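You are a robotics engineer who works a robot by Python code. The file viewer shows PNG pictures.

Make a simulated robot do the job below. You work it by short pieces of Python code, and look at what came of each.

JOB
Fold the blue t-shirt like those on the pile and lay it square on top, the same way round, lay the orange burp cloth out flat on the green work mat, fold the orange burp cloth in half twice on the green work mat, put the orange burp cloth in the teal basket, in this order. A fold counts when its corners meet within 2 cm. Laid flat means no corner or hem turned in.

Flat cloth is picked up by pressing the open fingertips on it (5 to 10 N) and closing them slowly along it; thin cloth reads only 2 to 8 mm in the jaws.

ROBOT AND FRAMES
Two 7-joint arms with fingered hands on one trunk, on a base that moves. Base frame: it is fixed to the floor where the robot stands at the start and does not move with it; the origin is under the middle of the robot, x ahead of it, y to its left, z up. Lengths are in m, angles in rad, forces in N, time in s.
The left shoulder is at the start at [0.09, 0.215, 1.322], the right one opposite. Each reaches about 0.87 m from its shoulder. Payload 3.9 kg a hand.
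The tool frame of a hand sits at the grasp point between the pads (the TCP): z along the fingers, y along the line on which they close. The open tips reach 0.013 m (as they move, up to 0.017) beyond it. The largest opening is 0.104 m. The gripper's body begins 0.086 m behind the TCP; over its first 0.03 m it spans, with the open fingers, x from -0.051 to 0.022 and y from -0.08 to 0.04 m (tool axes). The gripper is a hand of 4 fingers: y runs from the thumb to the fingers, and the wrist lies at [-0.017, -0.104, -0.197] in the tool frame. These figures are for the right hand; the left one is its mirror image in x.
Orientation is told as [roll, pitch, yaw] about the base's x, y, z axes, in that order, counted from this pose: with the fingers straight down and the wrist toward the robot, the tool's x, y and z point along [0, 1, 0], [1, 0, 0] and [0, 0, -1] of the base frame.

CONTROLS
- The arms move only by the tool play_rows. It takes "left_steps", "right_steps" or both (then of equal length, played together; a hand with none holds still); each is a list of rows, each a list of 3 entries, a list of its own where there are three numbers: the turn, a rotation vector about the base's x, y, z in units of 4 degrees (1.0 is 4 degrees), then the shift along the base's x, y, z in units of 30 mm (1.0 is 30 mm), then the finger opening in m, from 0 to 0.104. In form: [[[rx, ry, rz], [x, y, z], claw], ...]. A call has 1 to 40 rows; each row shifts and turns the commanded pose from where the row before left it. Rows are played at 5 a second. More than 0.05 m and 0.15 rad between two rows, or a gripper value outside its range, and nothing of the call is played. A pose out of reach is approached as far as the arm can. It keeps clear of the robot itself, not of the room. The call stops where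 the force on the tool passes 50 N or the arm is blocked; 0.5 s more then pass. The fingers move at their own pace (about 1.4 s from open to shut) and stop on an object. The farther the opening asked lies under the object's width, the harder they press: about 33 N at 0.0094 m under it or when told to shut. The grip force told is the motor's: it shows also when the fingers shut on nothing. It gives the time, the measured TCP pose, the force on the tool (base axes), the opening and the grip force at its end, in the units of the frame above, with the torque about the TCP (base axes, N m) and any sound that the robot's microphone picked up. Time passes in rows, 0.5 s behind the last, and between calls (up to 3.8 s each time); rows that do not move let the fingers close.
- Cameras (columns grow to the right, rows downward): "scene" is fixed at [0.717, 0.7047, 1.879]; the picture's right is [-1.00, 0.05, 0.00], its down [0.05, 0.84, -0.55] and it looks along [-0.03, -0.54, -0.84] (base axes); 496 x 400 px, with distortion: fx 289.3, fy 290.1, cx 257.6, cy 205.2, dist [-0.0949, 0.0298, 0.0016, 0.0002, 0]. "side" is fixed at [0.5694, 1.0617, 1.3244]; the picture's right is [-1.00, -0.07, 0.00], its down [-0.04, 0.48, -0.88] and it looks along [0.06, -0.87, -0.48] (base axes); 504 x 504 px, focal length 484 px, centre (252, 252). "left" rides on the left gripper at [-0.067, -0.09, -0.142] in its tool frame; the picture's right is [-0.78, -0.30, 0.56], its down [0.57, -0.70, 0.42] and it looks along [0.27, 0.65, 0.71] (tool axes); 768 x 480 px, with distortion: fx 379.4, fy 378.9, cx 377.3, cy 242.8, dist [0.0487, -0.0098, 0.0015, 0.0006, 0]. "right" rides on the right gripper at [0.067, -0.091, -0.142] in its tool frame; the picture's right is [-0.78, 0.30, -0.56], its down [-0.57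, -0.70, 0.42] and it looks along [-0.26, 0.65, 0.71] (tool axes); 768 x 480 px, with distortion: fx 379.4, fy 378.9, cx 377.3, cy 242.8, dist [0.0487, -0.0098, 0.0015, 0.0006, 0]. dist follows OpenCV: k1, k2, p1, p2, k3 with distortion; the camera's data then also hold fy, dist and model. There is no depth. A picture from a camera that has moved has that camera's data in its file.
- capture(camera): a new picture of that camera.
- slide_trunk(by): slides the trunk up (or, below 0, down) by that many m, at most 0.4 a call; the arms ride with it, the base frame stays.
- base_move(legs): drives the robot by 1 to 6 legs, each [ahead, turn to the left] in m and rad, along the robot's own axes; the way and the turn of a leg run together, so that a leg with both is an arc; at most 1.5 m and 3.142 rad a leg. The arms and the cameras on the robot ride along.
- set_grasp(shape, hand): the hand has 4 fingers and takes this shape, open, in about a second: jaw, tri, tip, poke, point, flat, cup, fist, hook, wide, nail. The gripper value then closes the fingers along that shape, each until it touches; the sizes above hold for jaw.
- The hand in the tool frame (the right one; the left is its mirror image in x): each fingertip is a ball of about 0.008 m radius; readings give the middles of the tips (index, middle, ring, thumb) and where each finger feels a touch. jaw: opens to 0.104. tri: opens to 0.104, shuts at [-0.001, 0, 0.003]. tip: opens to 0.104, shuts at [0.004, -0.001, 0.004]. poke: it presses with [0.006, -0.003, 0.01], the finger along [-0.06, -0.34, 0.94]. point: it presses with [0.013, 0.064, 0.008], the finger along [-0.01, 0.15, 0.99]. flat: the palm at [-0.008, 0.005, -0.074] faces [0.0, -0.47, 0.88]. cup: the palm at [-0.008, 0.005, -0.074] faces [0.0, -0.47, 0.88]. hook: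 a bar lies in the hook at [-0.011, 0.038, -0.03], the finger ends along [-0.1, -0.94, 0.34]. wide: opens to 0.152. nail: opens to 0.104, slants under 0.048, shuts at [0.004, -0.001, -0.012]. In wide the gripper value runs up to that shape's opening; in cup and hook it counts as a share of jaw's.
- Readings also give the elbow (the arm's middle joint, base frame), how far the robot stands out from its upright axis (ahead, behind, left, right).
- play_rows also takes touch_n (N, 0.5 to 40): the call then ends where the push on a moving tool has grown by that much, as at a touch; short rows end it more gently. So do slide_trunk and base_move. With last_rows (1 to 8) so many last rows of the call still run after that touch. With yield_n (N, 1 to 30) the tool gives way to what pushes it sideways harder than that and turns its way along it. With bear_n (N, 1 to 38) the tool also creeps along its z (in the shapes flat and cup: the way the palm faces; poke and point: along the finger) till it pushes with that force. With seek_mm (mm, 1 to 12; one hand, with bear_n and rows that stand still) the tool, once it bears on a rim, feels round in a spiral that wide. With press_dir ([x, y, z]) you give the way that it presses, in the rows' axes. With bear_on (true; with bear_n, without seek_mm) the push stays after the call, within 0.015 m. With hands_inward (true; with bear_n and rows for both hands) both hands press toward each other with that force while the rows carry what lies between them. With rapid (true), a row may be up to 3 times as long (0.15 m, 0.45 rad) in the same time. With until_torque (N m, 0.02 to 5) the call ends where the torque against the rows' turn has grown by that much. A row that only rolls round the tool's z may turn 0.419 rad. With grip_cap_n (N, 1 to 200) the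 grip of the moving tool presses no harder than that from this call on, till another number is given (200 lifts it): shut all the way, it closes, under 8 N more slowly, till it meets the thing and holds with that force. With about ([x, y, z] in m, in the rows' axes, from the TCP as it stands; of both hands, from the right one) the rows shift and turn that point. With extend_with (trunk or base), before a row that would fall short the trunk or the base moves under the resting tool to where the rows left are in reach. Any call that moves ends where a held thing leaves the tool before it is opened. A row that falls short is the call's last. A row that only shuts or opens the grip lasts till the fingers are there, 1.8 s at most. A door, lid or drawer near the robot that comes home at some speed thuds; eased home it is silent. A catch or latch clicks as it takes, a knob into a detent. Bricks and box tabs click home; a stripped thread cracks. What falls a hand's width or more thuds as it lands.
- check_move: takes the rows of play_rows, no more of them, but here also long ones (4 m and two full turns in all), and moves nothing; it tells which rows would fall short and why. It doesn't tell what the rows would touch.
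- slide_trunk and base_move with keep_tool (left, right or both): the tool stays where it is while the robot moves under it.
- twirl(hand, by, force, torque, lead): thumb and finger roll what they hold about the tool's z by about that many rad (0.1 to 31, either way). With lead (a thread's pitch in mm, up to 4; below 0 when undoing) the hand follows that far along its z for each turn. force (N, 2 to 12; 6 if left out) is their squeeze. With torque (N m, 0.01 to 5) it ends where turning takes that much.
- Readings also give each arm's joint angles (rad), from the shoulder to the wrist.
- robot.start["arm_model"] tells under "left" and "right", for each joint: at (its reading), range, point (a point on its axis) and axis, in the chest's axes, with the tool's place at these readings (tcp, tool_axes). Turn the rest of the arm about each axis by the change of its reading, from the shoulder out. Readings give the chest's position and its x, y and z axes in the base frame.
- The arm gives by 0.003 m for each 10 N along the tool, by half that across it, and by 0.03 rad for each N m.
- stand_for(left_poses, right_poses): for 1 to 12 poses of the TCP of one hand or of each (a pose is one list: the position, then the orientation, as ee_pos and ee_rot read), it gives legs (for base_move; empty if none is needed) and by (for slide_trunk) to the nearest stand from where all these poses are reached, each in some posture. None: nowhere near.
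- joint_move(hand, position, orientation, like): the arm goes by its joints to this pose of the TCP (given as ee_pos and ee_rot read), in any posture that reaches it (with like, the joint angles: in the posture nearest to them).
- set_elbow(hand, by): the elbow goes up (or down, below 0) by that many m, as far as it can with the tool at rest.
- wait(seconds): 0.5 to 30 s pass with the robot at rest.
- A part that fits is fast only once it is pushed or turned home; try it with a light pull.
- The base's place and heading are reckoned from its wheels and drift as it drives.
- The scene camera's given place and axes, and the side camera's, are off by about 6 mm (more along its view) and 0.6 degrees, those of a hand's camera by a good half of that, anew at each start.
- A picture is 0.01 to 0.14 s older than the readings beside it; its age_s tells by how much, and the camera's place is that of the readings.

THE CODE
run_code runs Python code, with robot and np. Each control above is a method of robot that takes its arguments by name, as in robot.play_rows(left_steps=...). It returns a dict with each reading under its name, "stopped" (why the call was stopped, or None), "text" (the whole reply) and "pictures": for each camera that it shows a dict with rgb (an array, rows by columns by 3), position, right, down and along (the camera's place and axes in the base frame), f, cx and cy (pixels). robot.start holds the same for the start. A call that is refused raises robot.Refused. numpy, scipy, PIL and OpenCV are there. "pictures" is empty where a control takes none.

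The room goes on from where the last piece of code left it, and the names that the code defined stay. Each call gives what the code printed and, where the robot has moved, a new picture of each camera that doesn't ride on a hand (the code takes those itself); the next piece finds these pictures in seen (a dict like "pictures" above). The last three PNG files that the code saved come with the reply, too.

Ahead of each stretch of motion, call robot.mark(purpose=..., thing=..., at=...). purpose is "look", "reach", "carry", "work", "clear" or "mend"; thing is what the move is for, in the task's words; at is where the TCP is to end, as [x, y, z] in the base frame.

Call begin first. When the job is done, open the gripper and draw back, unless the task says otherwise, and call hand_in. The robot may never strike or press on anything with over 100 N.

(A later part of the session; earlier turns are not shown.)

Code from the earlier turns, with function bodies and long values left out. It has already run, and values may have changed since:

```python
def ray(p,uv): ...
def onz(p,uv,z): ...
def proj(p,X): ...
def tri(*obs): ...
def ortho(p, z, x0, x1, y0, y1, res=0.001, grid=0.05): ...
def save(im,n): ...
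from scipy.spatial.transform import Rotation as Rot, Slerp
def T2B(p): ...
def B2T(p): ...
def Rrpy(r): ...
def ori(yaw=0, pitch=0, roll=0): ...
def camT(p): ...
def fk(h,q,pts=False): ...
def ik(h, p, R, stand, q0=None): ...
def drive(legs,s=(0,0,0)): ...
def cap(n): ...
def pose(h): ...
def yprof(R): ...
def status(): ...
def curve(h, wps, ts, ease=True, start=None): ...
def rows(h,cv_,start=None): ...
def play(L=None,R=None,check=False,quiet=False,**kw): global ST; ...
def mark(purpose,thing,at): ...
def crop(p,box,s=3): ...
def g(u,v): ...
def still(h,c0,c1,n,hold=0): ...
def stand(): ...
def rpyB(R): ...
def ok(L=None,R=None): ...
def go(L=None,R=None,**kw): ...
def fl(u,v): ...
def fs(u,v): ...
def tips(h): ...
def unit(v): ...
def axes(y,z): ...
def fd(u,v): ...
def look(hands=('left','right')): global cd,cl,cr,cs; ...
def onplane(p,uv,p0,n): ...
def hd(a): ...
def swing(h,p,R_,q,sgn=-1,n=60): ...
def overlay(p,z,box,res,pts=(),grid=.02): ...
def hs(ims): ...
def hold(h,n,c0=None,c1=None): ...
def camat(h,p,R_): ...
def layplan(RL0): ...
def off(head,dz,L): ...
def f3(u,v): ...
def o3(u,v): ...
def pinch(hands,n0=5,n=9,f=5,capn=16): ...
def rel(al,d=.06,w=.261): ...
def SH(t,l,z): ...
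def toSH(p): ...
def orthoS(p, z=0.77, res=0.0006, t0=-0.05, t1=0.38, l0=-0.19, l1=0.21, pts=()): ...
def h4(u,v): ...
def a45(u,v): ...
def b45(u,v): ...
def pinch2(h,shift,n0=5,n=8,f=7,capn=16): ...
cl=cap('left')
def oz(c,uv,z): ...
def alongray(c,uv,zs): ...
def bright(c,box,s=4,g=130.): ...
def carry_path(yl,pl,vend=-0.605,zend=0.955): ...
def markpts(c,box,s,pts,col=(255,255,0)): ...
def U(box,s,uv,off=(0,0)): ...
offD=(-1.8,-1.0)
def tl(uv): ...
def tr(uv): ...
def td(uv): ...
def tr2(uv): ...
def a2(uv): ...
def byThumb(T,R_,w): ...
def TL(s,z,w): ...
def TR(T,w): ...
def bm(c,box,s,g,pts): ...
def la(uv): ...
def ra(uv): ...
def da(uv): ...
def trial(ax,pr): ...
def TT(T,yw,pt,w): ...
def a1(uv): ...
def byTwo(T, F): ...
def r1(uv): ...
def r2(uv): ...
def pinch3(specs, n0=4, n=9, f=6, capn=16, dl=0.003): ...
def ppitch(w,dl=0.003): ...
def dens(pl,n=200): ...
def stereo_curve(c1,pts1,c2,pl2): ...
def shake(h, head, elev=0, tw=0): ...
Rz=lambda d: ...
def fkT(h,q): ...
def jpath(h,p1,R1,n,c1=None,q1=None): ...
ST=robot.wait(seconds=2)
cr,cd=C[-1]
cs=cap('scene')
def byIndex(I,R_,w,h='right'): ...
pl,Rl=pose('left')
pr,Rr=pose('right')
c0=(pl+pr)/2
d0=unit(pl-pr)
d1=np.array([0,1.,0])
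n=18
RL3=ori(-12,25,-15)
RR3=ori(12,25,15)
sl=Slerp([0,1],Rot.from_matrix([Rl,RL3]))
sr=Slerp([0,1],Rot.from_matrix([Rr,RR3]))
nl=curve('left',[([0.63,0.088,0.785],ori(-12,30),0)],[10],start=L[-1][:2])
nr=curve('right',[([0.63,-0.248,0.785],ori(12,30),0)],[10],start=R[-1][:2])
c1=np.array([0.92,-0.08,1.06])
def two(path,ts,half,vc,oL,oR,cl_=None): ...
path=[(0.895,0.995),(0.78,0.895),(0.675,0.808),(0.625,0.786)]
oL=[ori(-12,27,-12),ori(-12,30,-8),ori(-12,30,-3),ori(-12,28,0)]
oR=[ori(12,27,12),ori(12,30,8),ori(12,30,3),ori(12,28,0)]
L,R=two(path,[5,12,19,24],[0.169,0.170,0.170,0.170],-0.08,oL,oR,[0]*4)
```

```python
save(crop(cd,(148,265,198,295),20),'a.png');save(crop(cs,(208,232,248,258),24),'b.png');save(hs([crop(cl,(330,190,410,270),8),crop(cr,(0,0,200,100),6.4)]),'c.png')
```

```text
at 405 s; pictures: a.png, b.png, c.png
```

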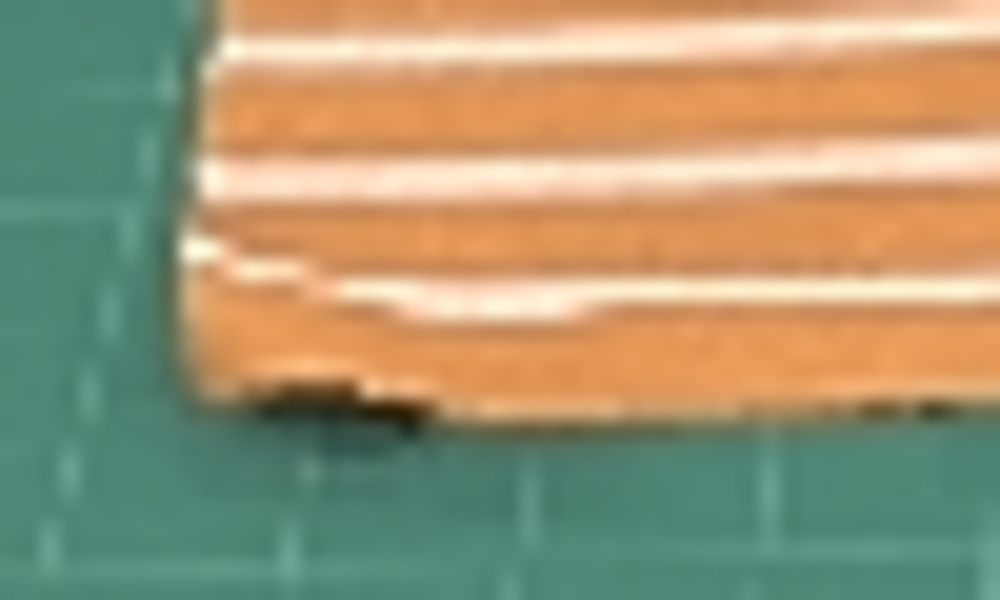

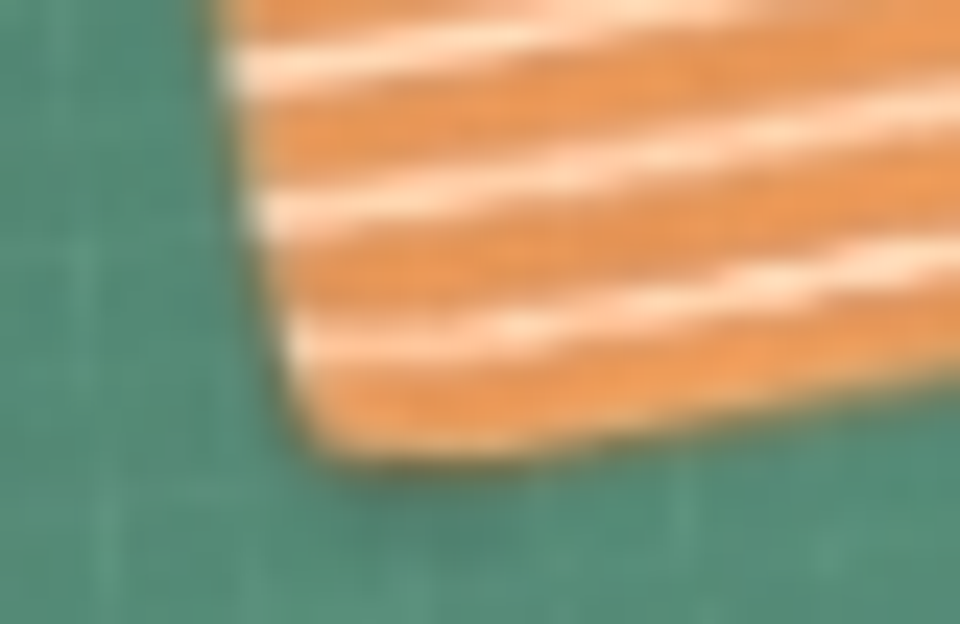

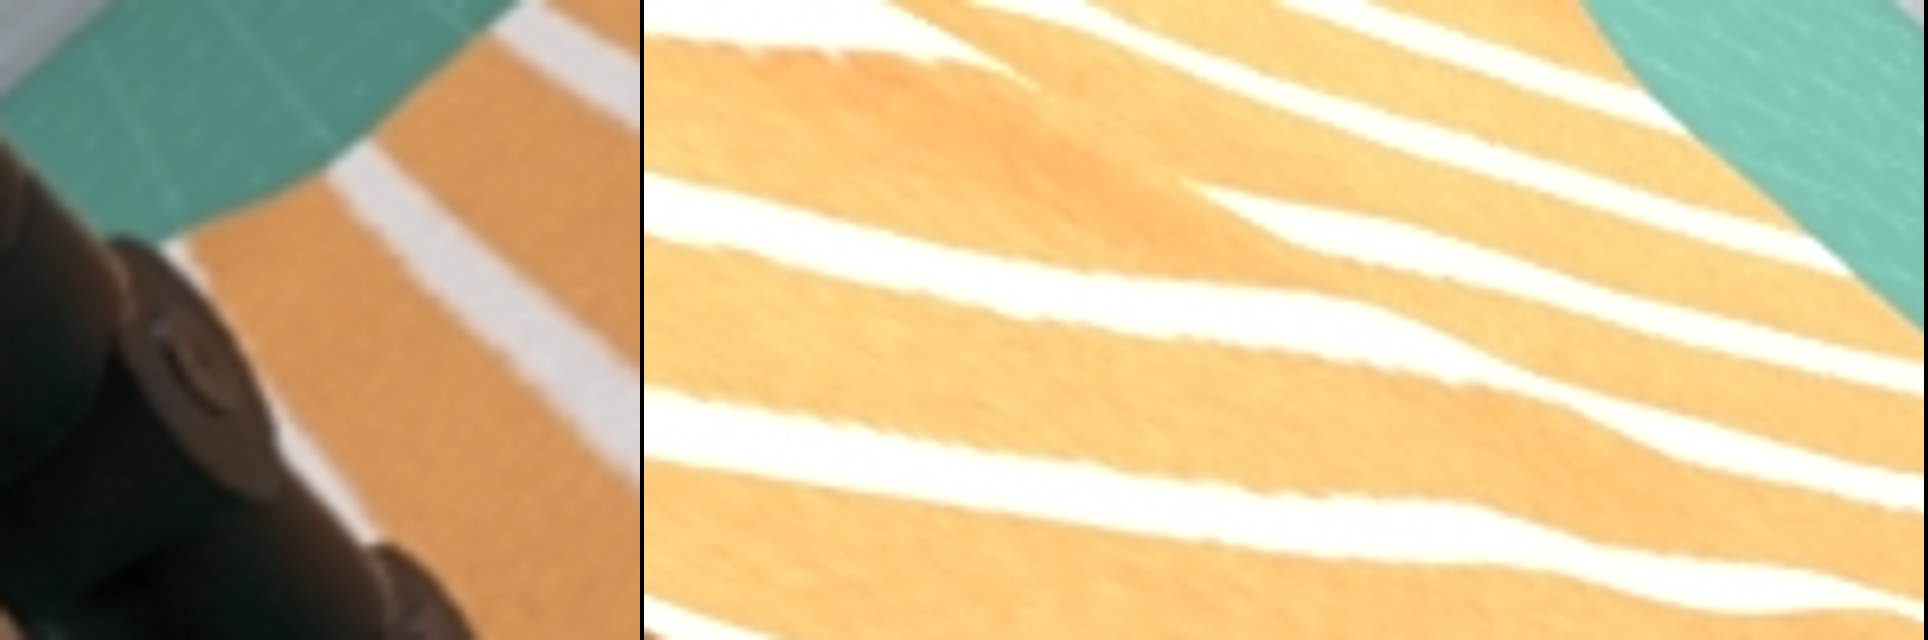

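```python
L,R=two([(0.595,0.784)],[6],[0.176],-0.08,[ori(-12,24)],[ori(12,24)],[0])
mark('work','orange burp cloth',[0.595,-0.08,0.784])
go(L,R)
look()
save(crop(cd,(155,265,205,295),20),'a.png');save(hs([overlay(cs,0.765,(0.5,1.0,-0.36,0.2),0.0007,grid=.05),overlay(cd,0.765,(0.5,1.0,-0.36,0.2),0.0007,grid=.05)]),'b.png');save(hs([cl['rgb'],cr['rgb']]),'c.png')
```

```text
t 406.7 stopped None
left [0.5938 0.0966 0.7834] ypr [-12.   23.8  -0.1] F [ 0.3 -2.1 -0.1] w 0.0001 gf 18.5 elb [0.12 0.23 1.05] q [-0.791, 0.737, -0.243, 2.065, -0.904, -0.11, 1.4]
right [ 0.5934 -0.257   0.7845] ypr [11.9 23.7 -0.1] F [-0.4  2.4  0.5] w 0.0 gf 17.9 elb [ 0.16 -0.51  0.98] q [-0.489, 0.543, -0.792, 2.082, -0.932, -0.59, 1.155]
at 407 s; pictures: scene, side, a.png, b.png, c.png
```

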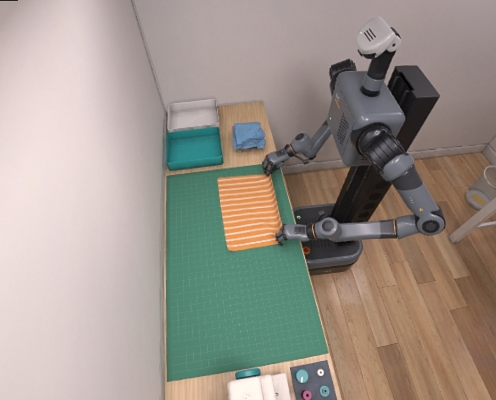

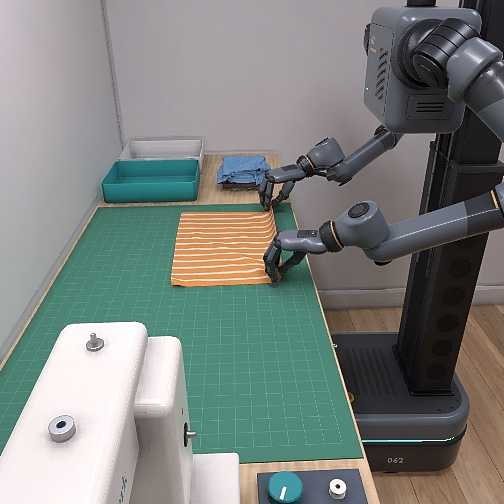

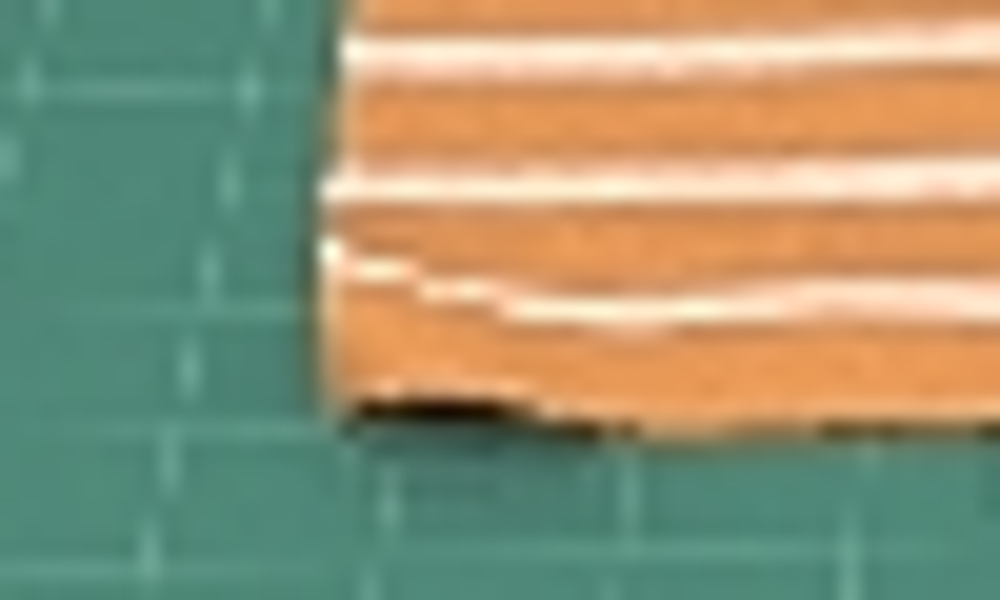

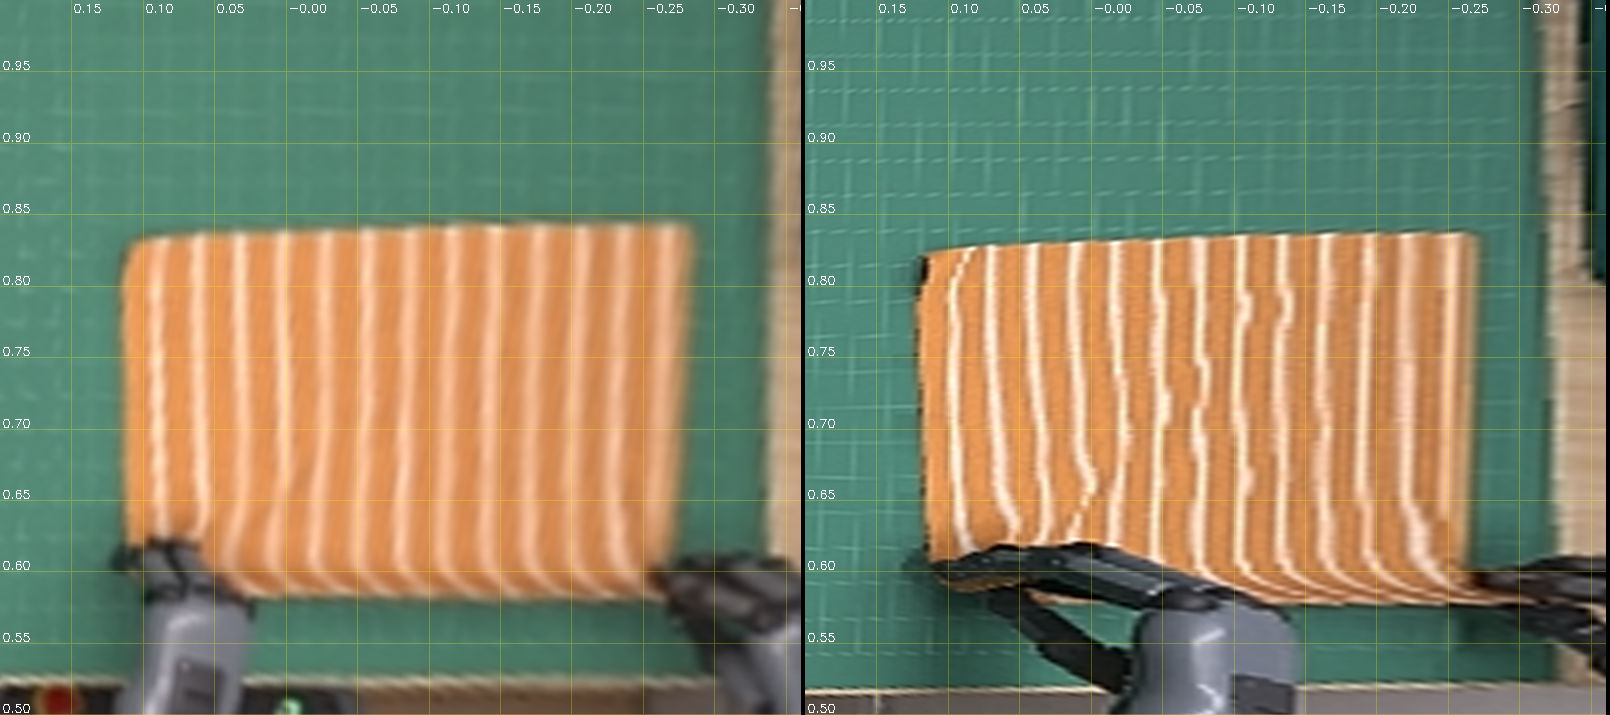

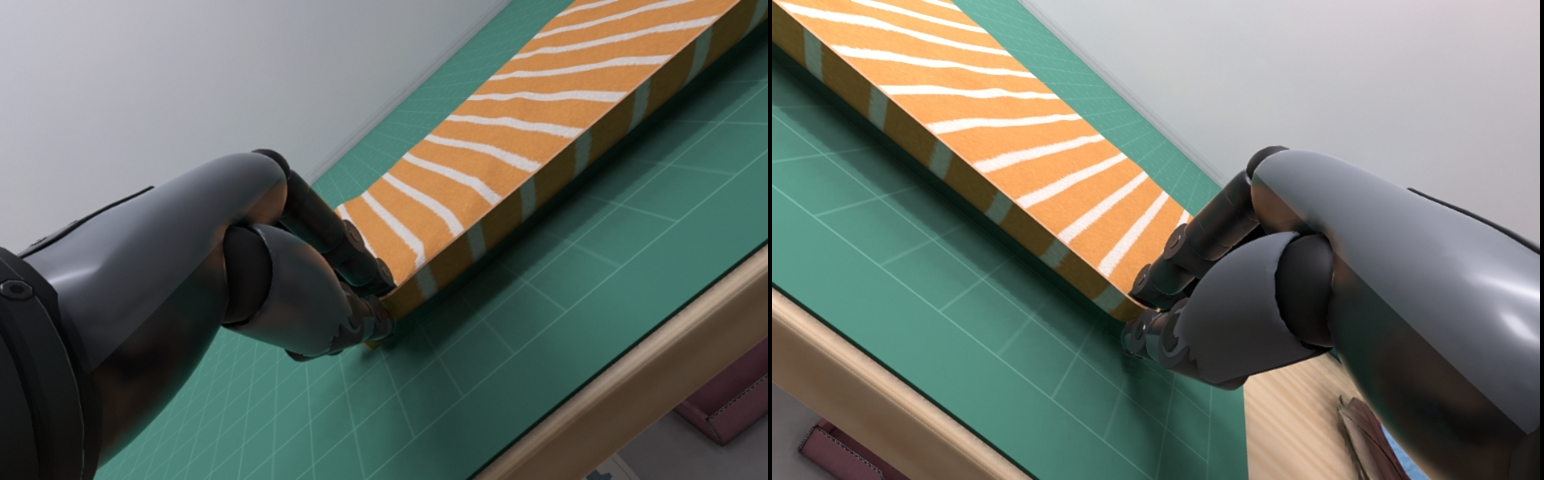

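```python
L,R=two([(0.592,0.783),(0.583,0.788),(0.575,0.835)],[2,6,11],[0.172,0.174,0.182],-0.08,[ori(-12,24),ori(-12,22),ori(-25,10)],[ori(12,24),ori(12,22),ori(25,10)],[0,0.03,0.04])
mark('clear','orange burp cloth',[0.575,-0.08,0.835])
go(L,R)
look()
save(crop(cd,(155,265,205,295),20),'a.png');save(hs([overlay(cs,0.765,(0.5,1.0,-0.36,0.2),0.0007,grid=.05),overlay(cd,0.765,(0.5,1.0,-0.36,0.2),0.0007,grid=.05)]),'b.png');save(hs([cl['rgb'],cr['rgb']]),'c.png')
```

```text
t 409.4 stopped None
left [0.5758 0.1015 0.8353] ypr [-25.3  10.1   0.1] F [ 1.   0.1 -0.2] w 0.0372 gf 0.0 elb [0.22 0.34 1.21] q [-0.864, 1.499, -0.171, 2.283, -0.534, -0.216, 1.557]
right [ 0.5749 -0.2605  0.8352] ypr [25.3 10.  -0.1] F [-0.4  0.2  0.6] w 0.0393 gf 0.0 elb [ 0.23 -0.59  1.01] q [-0.255, 0.85, -0.88, 2.426, -0.241, -0.915, 0.757]
at 409 s; pictures: scene, side, a.png, b.png, c.png
```

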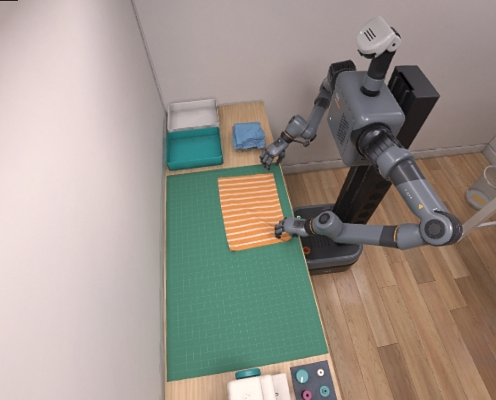

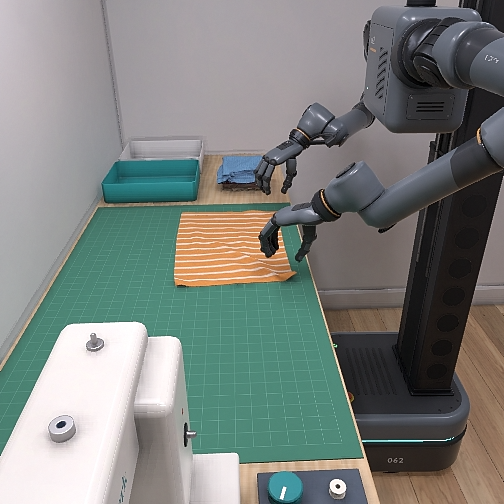

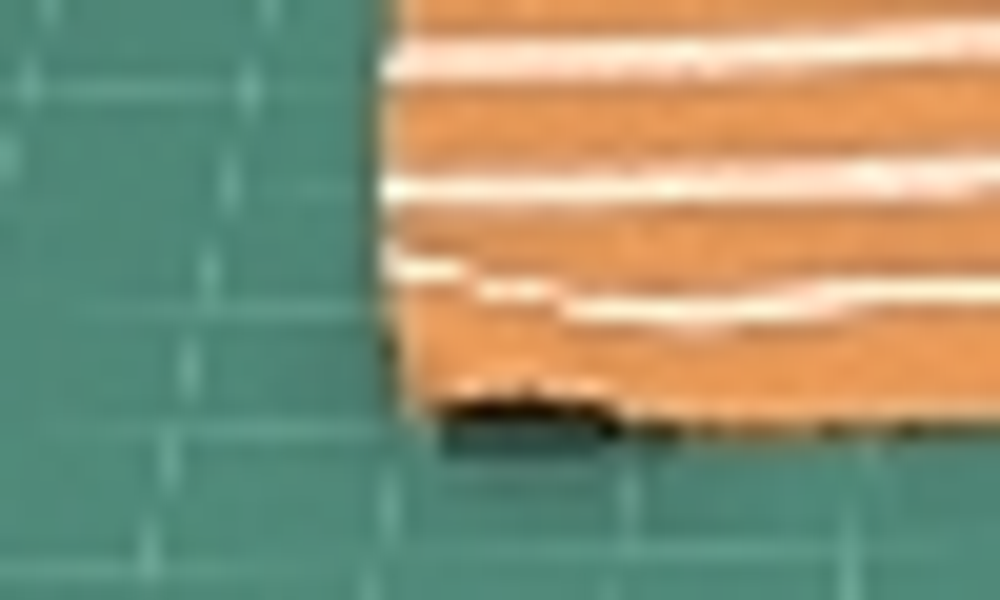

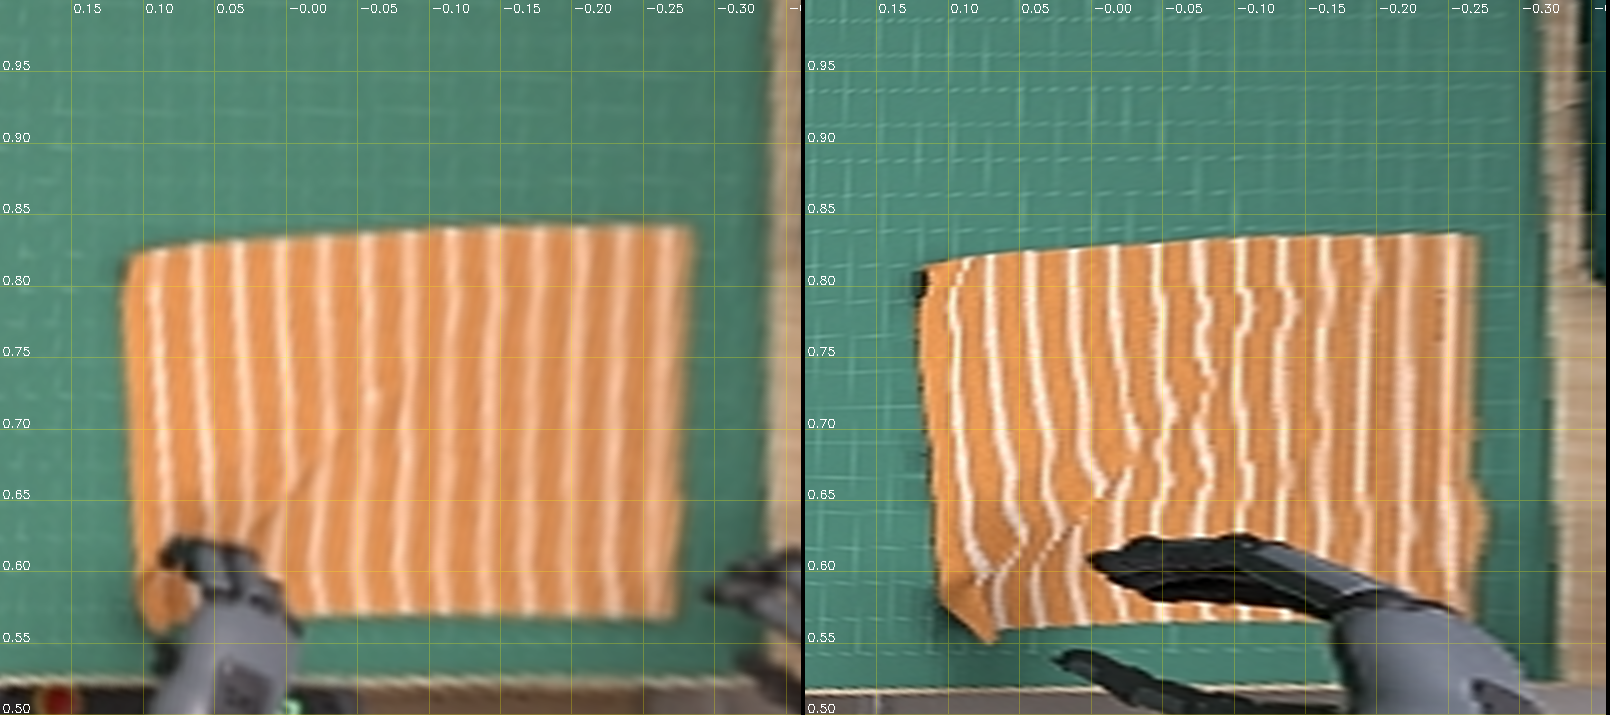

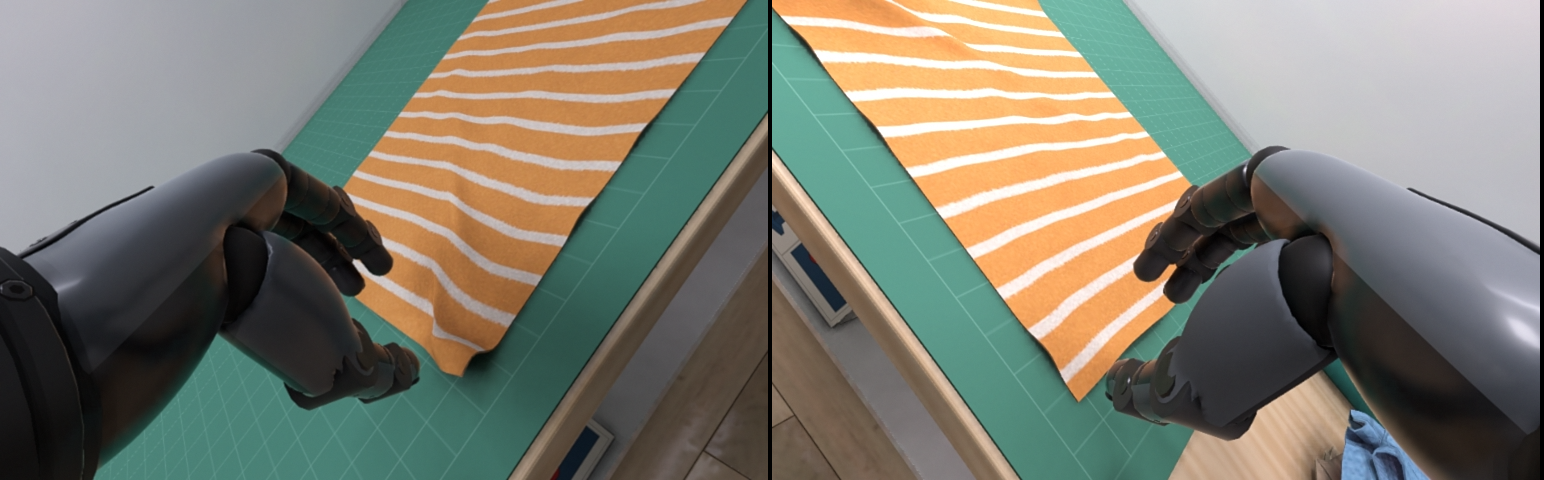

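```python
save(crop(cl,(380,220,560,400),5),'a.png');save(crop(cd,(165,235,305,295),10),'b.png')
save(hs([overlay(cl,0.765,(0.52,0.88,-0.32,0.16),0.0006,grid=.05),overlay(cr,0.765,(0.52,0.88,-0.32,0.16),0.0006,grid=.05)]),'c.png')
```

```text
at 409 s; pictures: a.png, b.png, c.png
```

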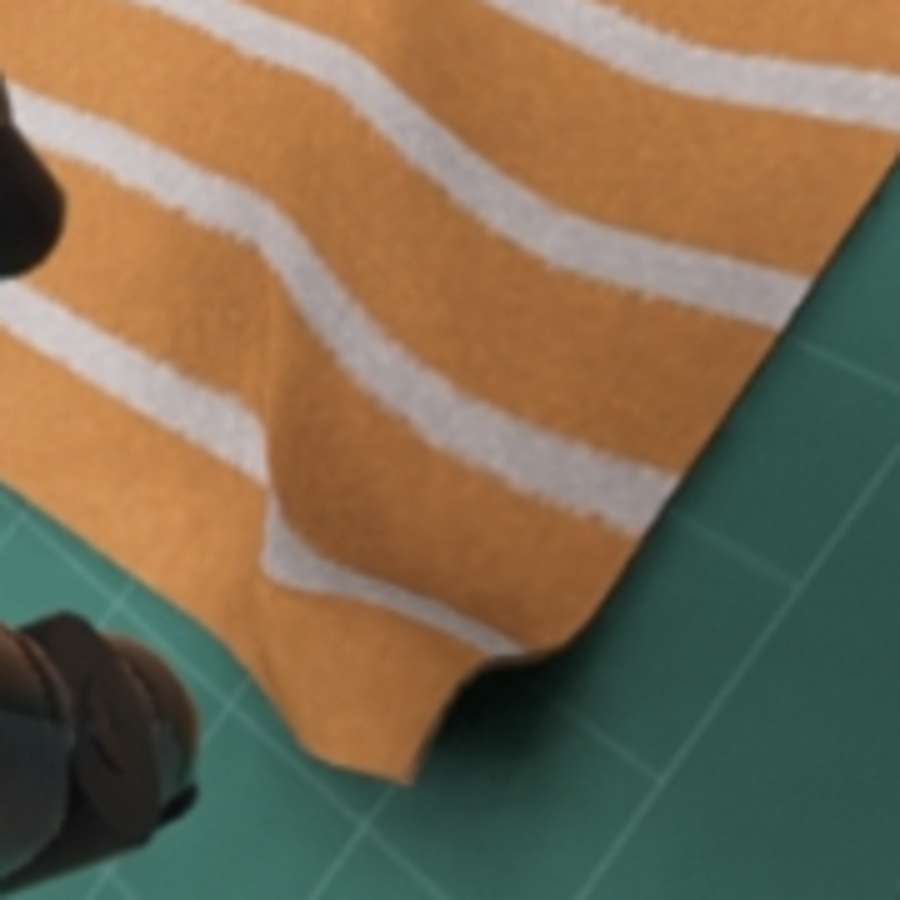

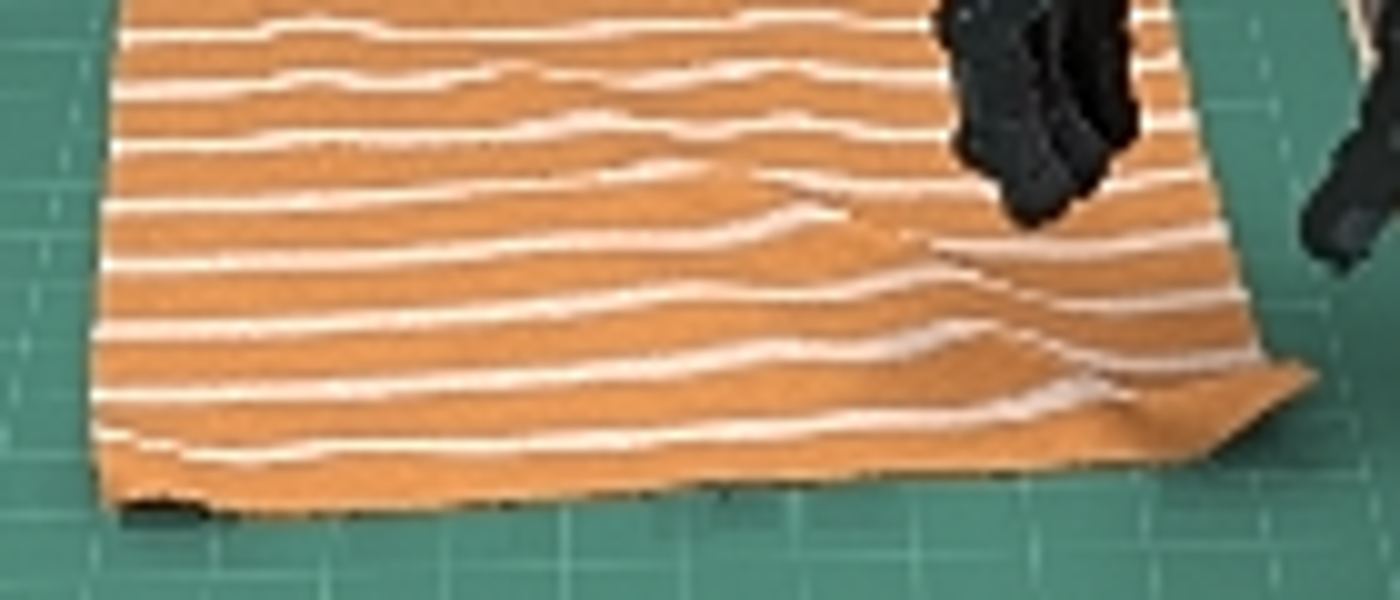

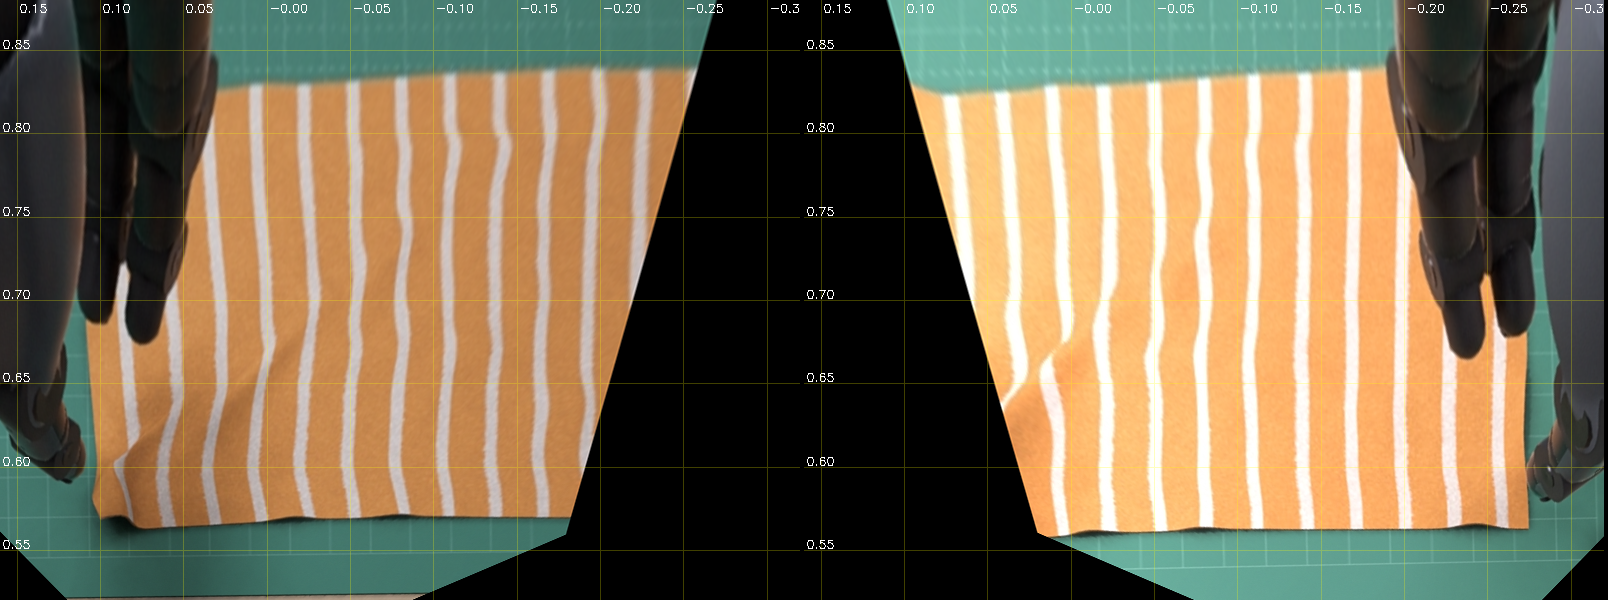

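```python
mark('reach','orange burp cloth',[0.795,0.10,0.775])
L=curve('left',[([0.785,0.135,0.815],ori(-12,5),0.02)],[9])
go(L)
look()
save(cl['rgb'],'a.png');save(crop(cl,(340,200,520,380),5),'b.png');save(overlay(cl,0.765,(0.72,0.88,0.02,0.18),0.0002),'c.png')
```

```text
t 411.7 stopped None
left [0.7853 0.1351 0.8139] ypr [-12.    4.8   0.2] F [ 0.6 -0.5 -0.4] w 0.0203 gf 0.0 elb [0.39 0.32 1.15] q [0.417, 1.384, -1.051, 1.897, 0.403, -0.483, 1.096]
right [ 0.5743 -0.2605  0.834 ] ypr [25.3 10.1 -0. ] F [ 0.5 -0.5  0.8] w 0.0393 gf 0.1 elb [ 0.22 -0.59  1.01] q [-0.255, 0.85, -0.878, 2.428, -0.241, -0.915, 0.757]
at 412 s; pictures: scene, side, a.png, b.png, c.png
```

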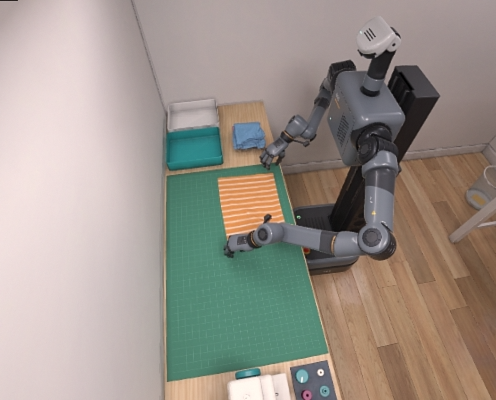

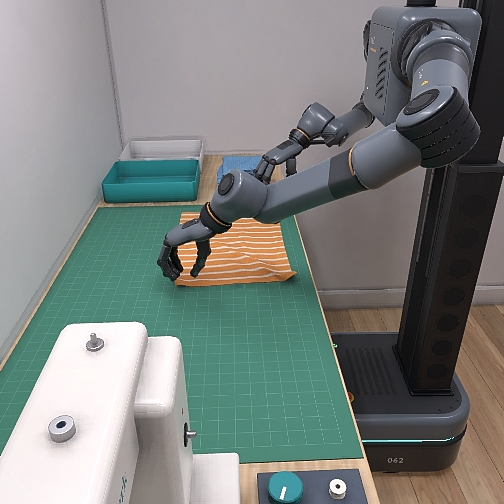

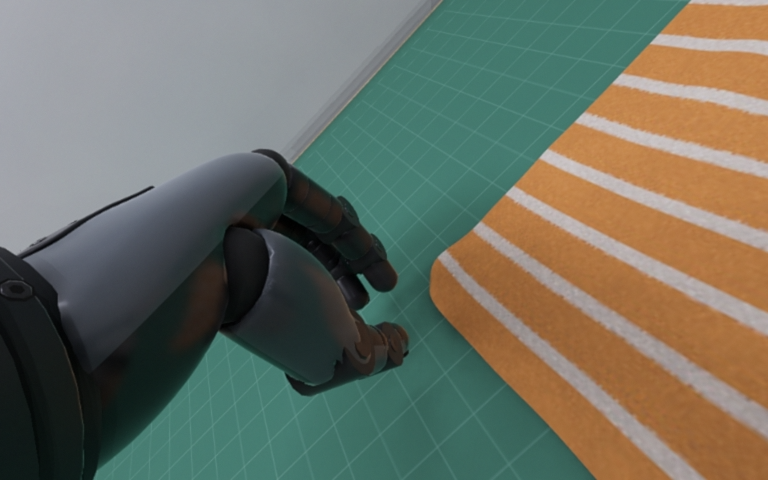

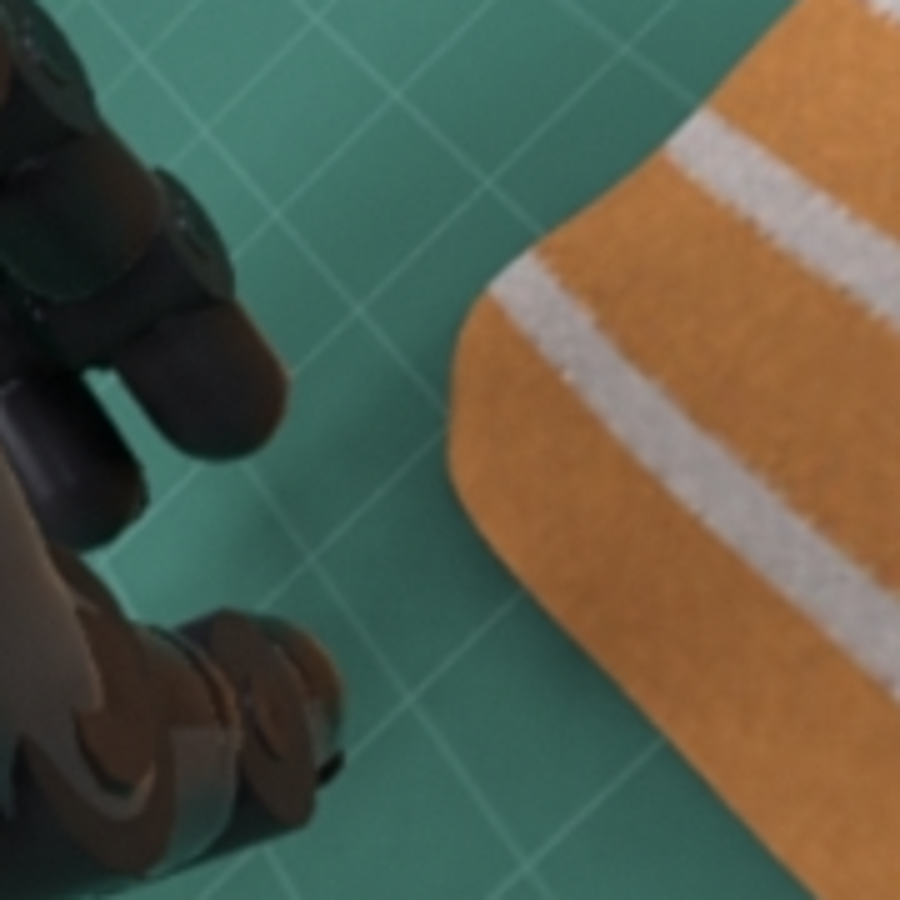

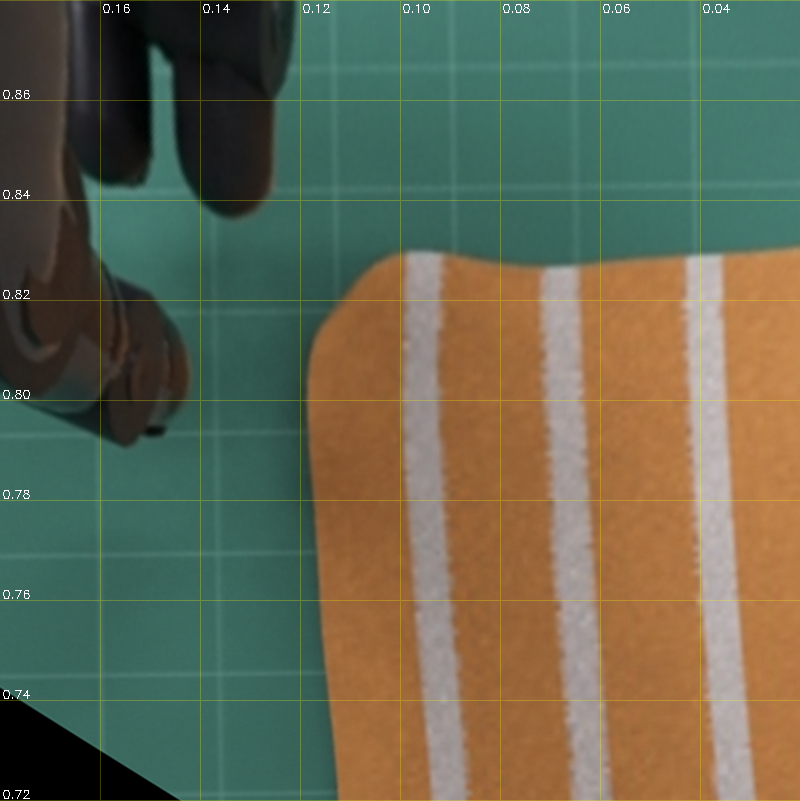

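```python
ds=[cap('side') for i in range(4)];m=dict(ds[0]);m['rgb']=np.mean([d['rgb'] for d in ds],0).astype(np.uint8)
bD=(168,272,198,292);save(bright(m,bD,30,230),'a.png')
bL=(340,200,520,380)
for nm,a in [('stripe end',(510,268)),('crease mid',(452,390)),('crease end',(455,485))]:
    print(nm,[np.round(oz(cl,U(bL,5,a),z),3).tolist() for z in (0.765,0.772,0.779)],np.round((proj(cd,np.array([oz(cl,U(bL,5,a),z) for z in (0.765,0.772,0.779)]))-offD-np.array(bD[:2])+.5)*30).tolist())
print(tips('left'),(proj(cd,np.array(tips('left')))-offD-np.array(bD[:2])+.5)*30)
```

```text
stripe end [[0.829, 0.095, 0.765], [0.823, 0.095, 0.772], [0.817, 0.095, 0.779]] [[101.0, 282.0], [178.0, 198.0], [255.0, 112.0]]
crease mid [[0.822, 0.11, 0.765], [0.816, 0.11, 0.772], [0.81, 0.109, 0.779]] [[185.0, 395.0], [260.0, 305.0], [335.0, 215.0]]
crease end [[0.811, 0.118, 0.765], [0.805, 0.117, 0.772], [0.8, 0.116, 0.779]] [[327.0, 446.0], [397.0, 354.0], [467.0, 261.0]]
[[0.8005 0.1247 0.8115]
 [0.8057 0.1414 0.8112]
 [0.8096 0.1623 0.816 ]
 [0.7689 0.1394 0.8093]] [[415.6325 -67.3827]
 [315.1861  63.1411]
 [219.0055 164.6446]
 [859.9998  61.7555]]
at 412 s; pictures: a.png
```

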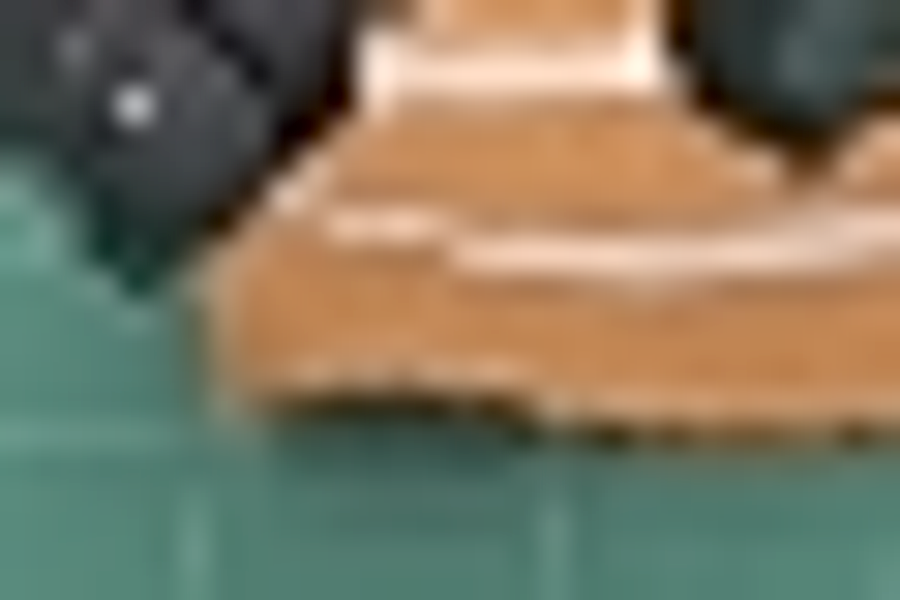

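```python
RL=ori(-20,-4);w=0.024
mark('work','orange burp cloth',[0.81,0.123,0.776])
L=curve('left',[(byIndex([0.812,0.108,0.788],RL,w,'left'),RL,w),(byIndex([0.807,0.104,0.7745],RL,w,'left'),RL,w)],[4,7])
go(L)
print(tips('left'))
p,R_=pose('left')
L=hold('left',3)+[(p+np.array([0.020,0.009,0])*k/5,R_,w) for k in range(1,6)]
play(L,bear_n=2.5)
print(tips('left'),ST.get('left_mean force'))
look()
save(crop(cl,(300,200,520,380),5),'b.png');save(crop(cd,(155,235,305,295),10),'a.png')
```

```text
t 413.3 stopped None
left [0.7904 0.1209 0.7802] ypr [-19.8  -3.9  -0.3] F [0.  0.  0.3] w 0.0235 gf 0.1 elb [0.44 0.31 1.15] q [0.691, 1.311, -1.299, 1.791, 0.805, -0.496, 0.738]
right [ 0.5743 -0.2605  0.834 ] ypr [25.3 10.1 -0. ] F [ 0.2 -0.1 -0.2] w 0.0393 gf 0.1 elb [ 0.22 -0.59  1.  ] q [-0.253, 0.852, -0.878, 2.433, -0.237, -0.92, 0.756]
[[0.8062 0.1059 0.7752]
 [0.812  0.1244 0.7748]
 [0.8195 0.1428 0.7788]
 [0.7713 0.1281 0.7795]]
t 415.4 stopped None
left [0.8096 0.1283 0.7769] ypr [-19.9  -3.8  -0.5] F [-1.2 -1.   3. ] w 0.0237 gf 0.0 elb [0.45 0.3  1.15] q [0.737, 1.269, -1.319, 1.702, 0.899, -0.476, 0.649]
right [ 0.5737 -0.2608  0.8341] ypr [25.3 10.1 -0. ] F [-0.1  0.6 -0.3] w 0.0393 gf 0.1 elb [ 0.22 -0.59  1.  ] q [-0.253, 0.852, -0.878, 2.433, -0.237, -0.92, 0.756]
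[[0.8238 0.1141 0.7715]
 [0.8312 0.1317 0.7715]
 [0.8388 0.1502 0.7754]
 [0.791  0.1351 0.7749]] None
at 416 s; pictures: scene, side, b.png, a.png
```

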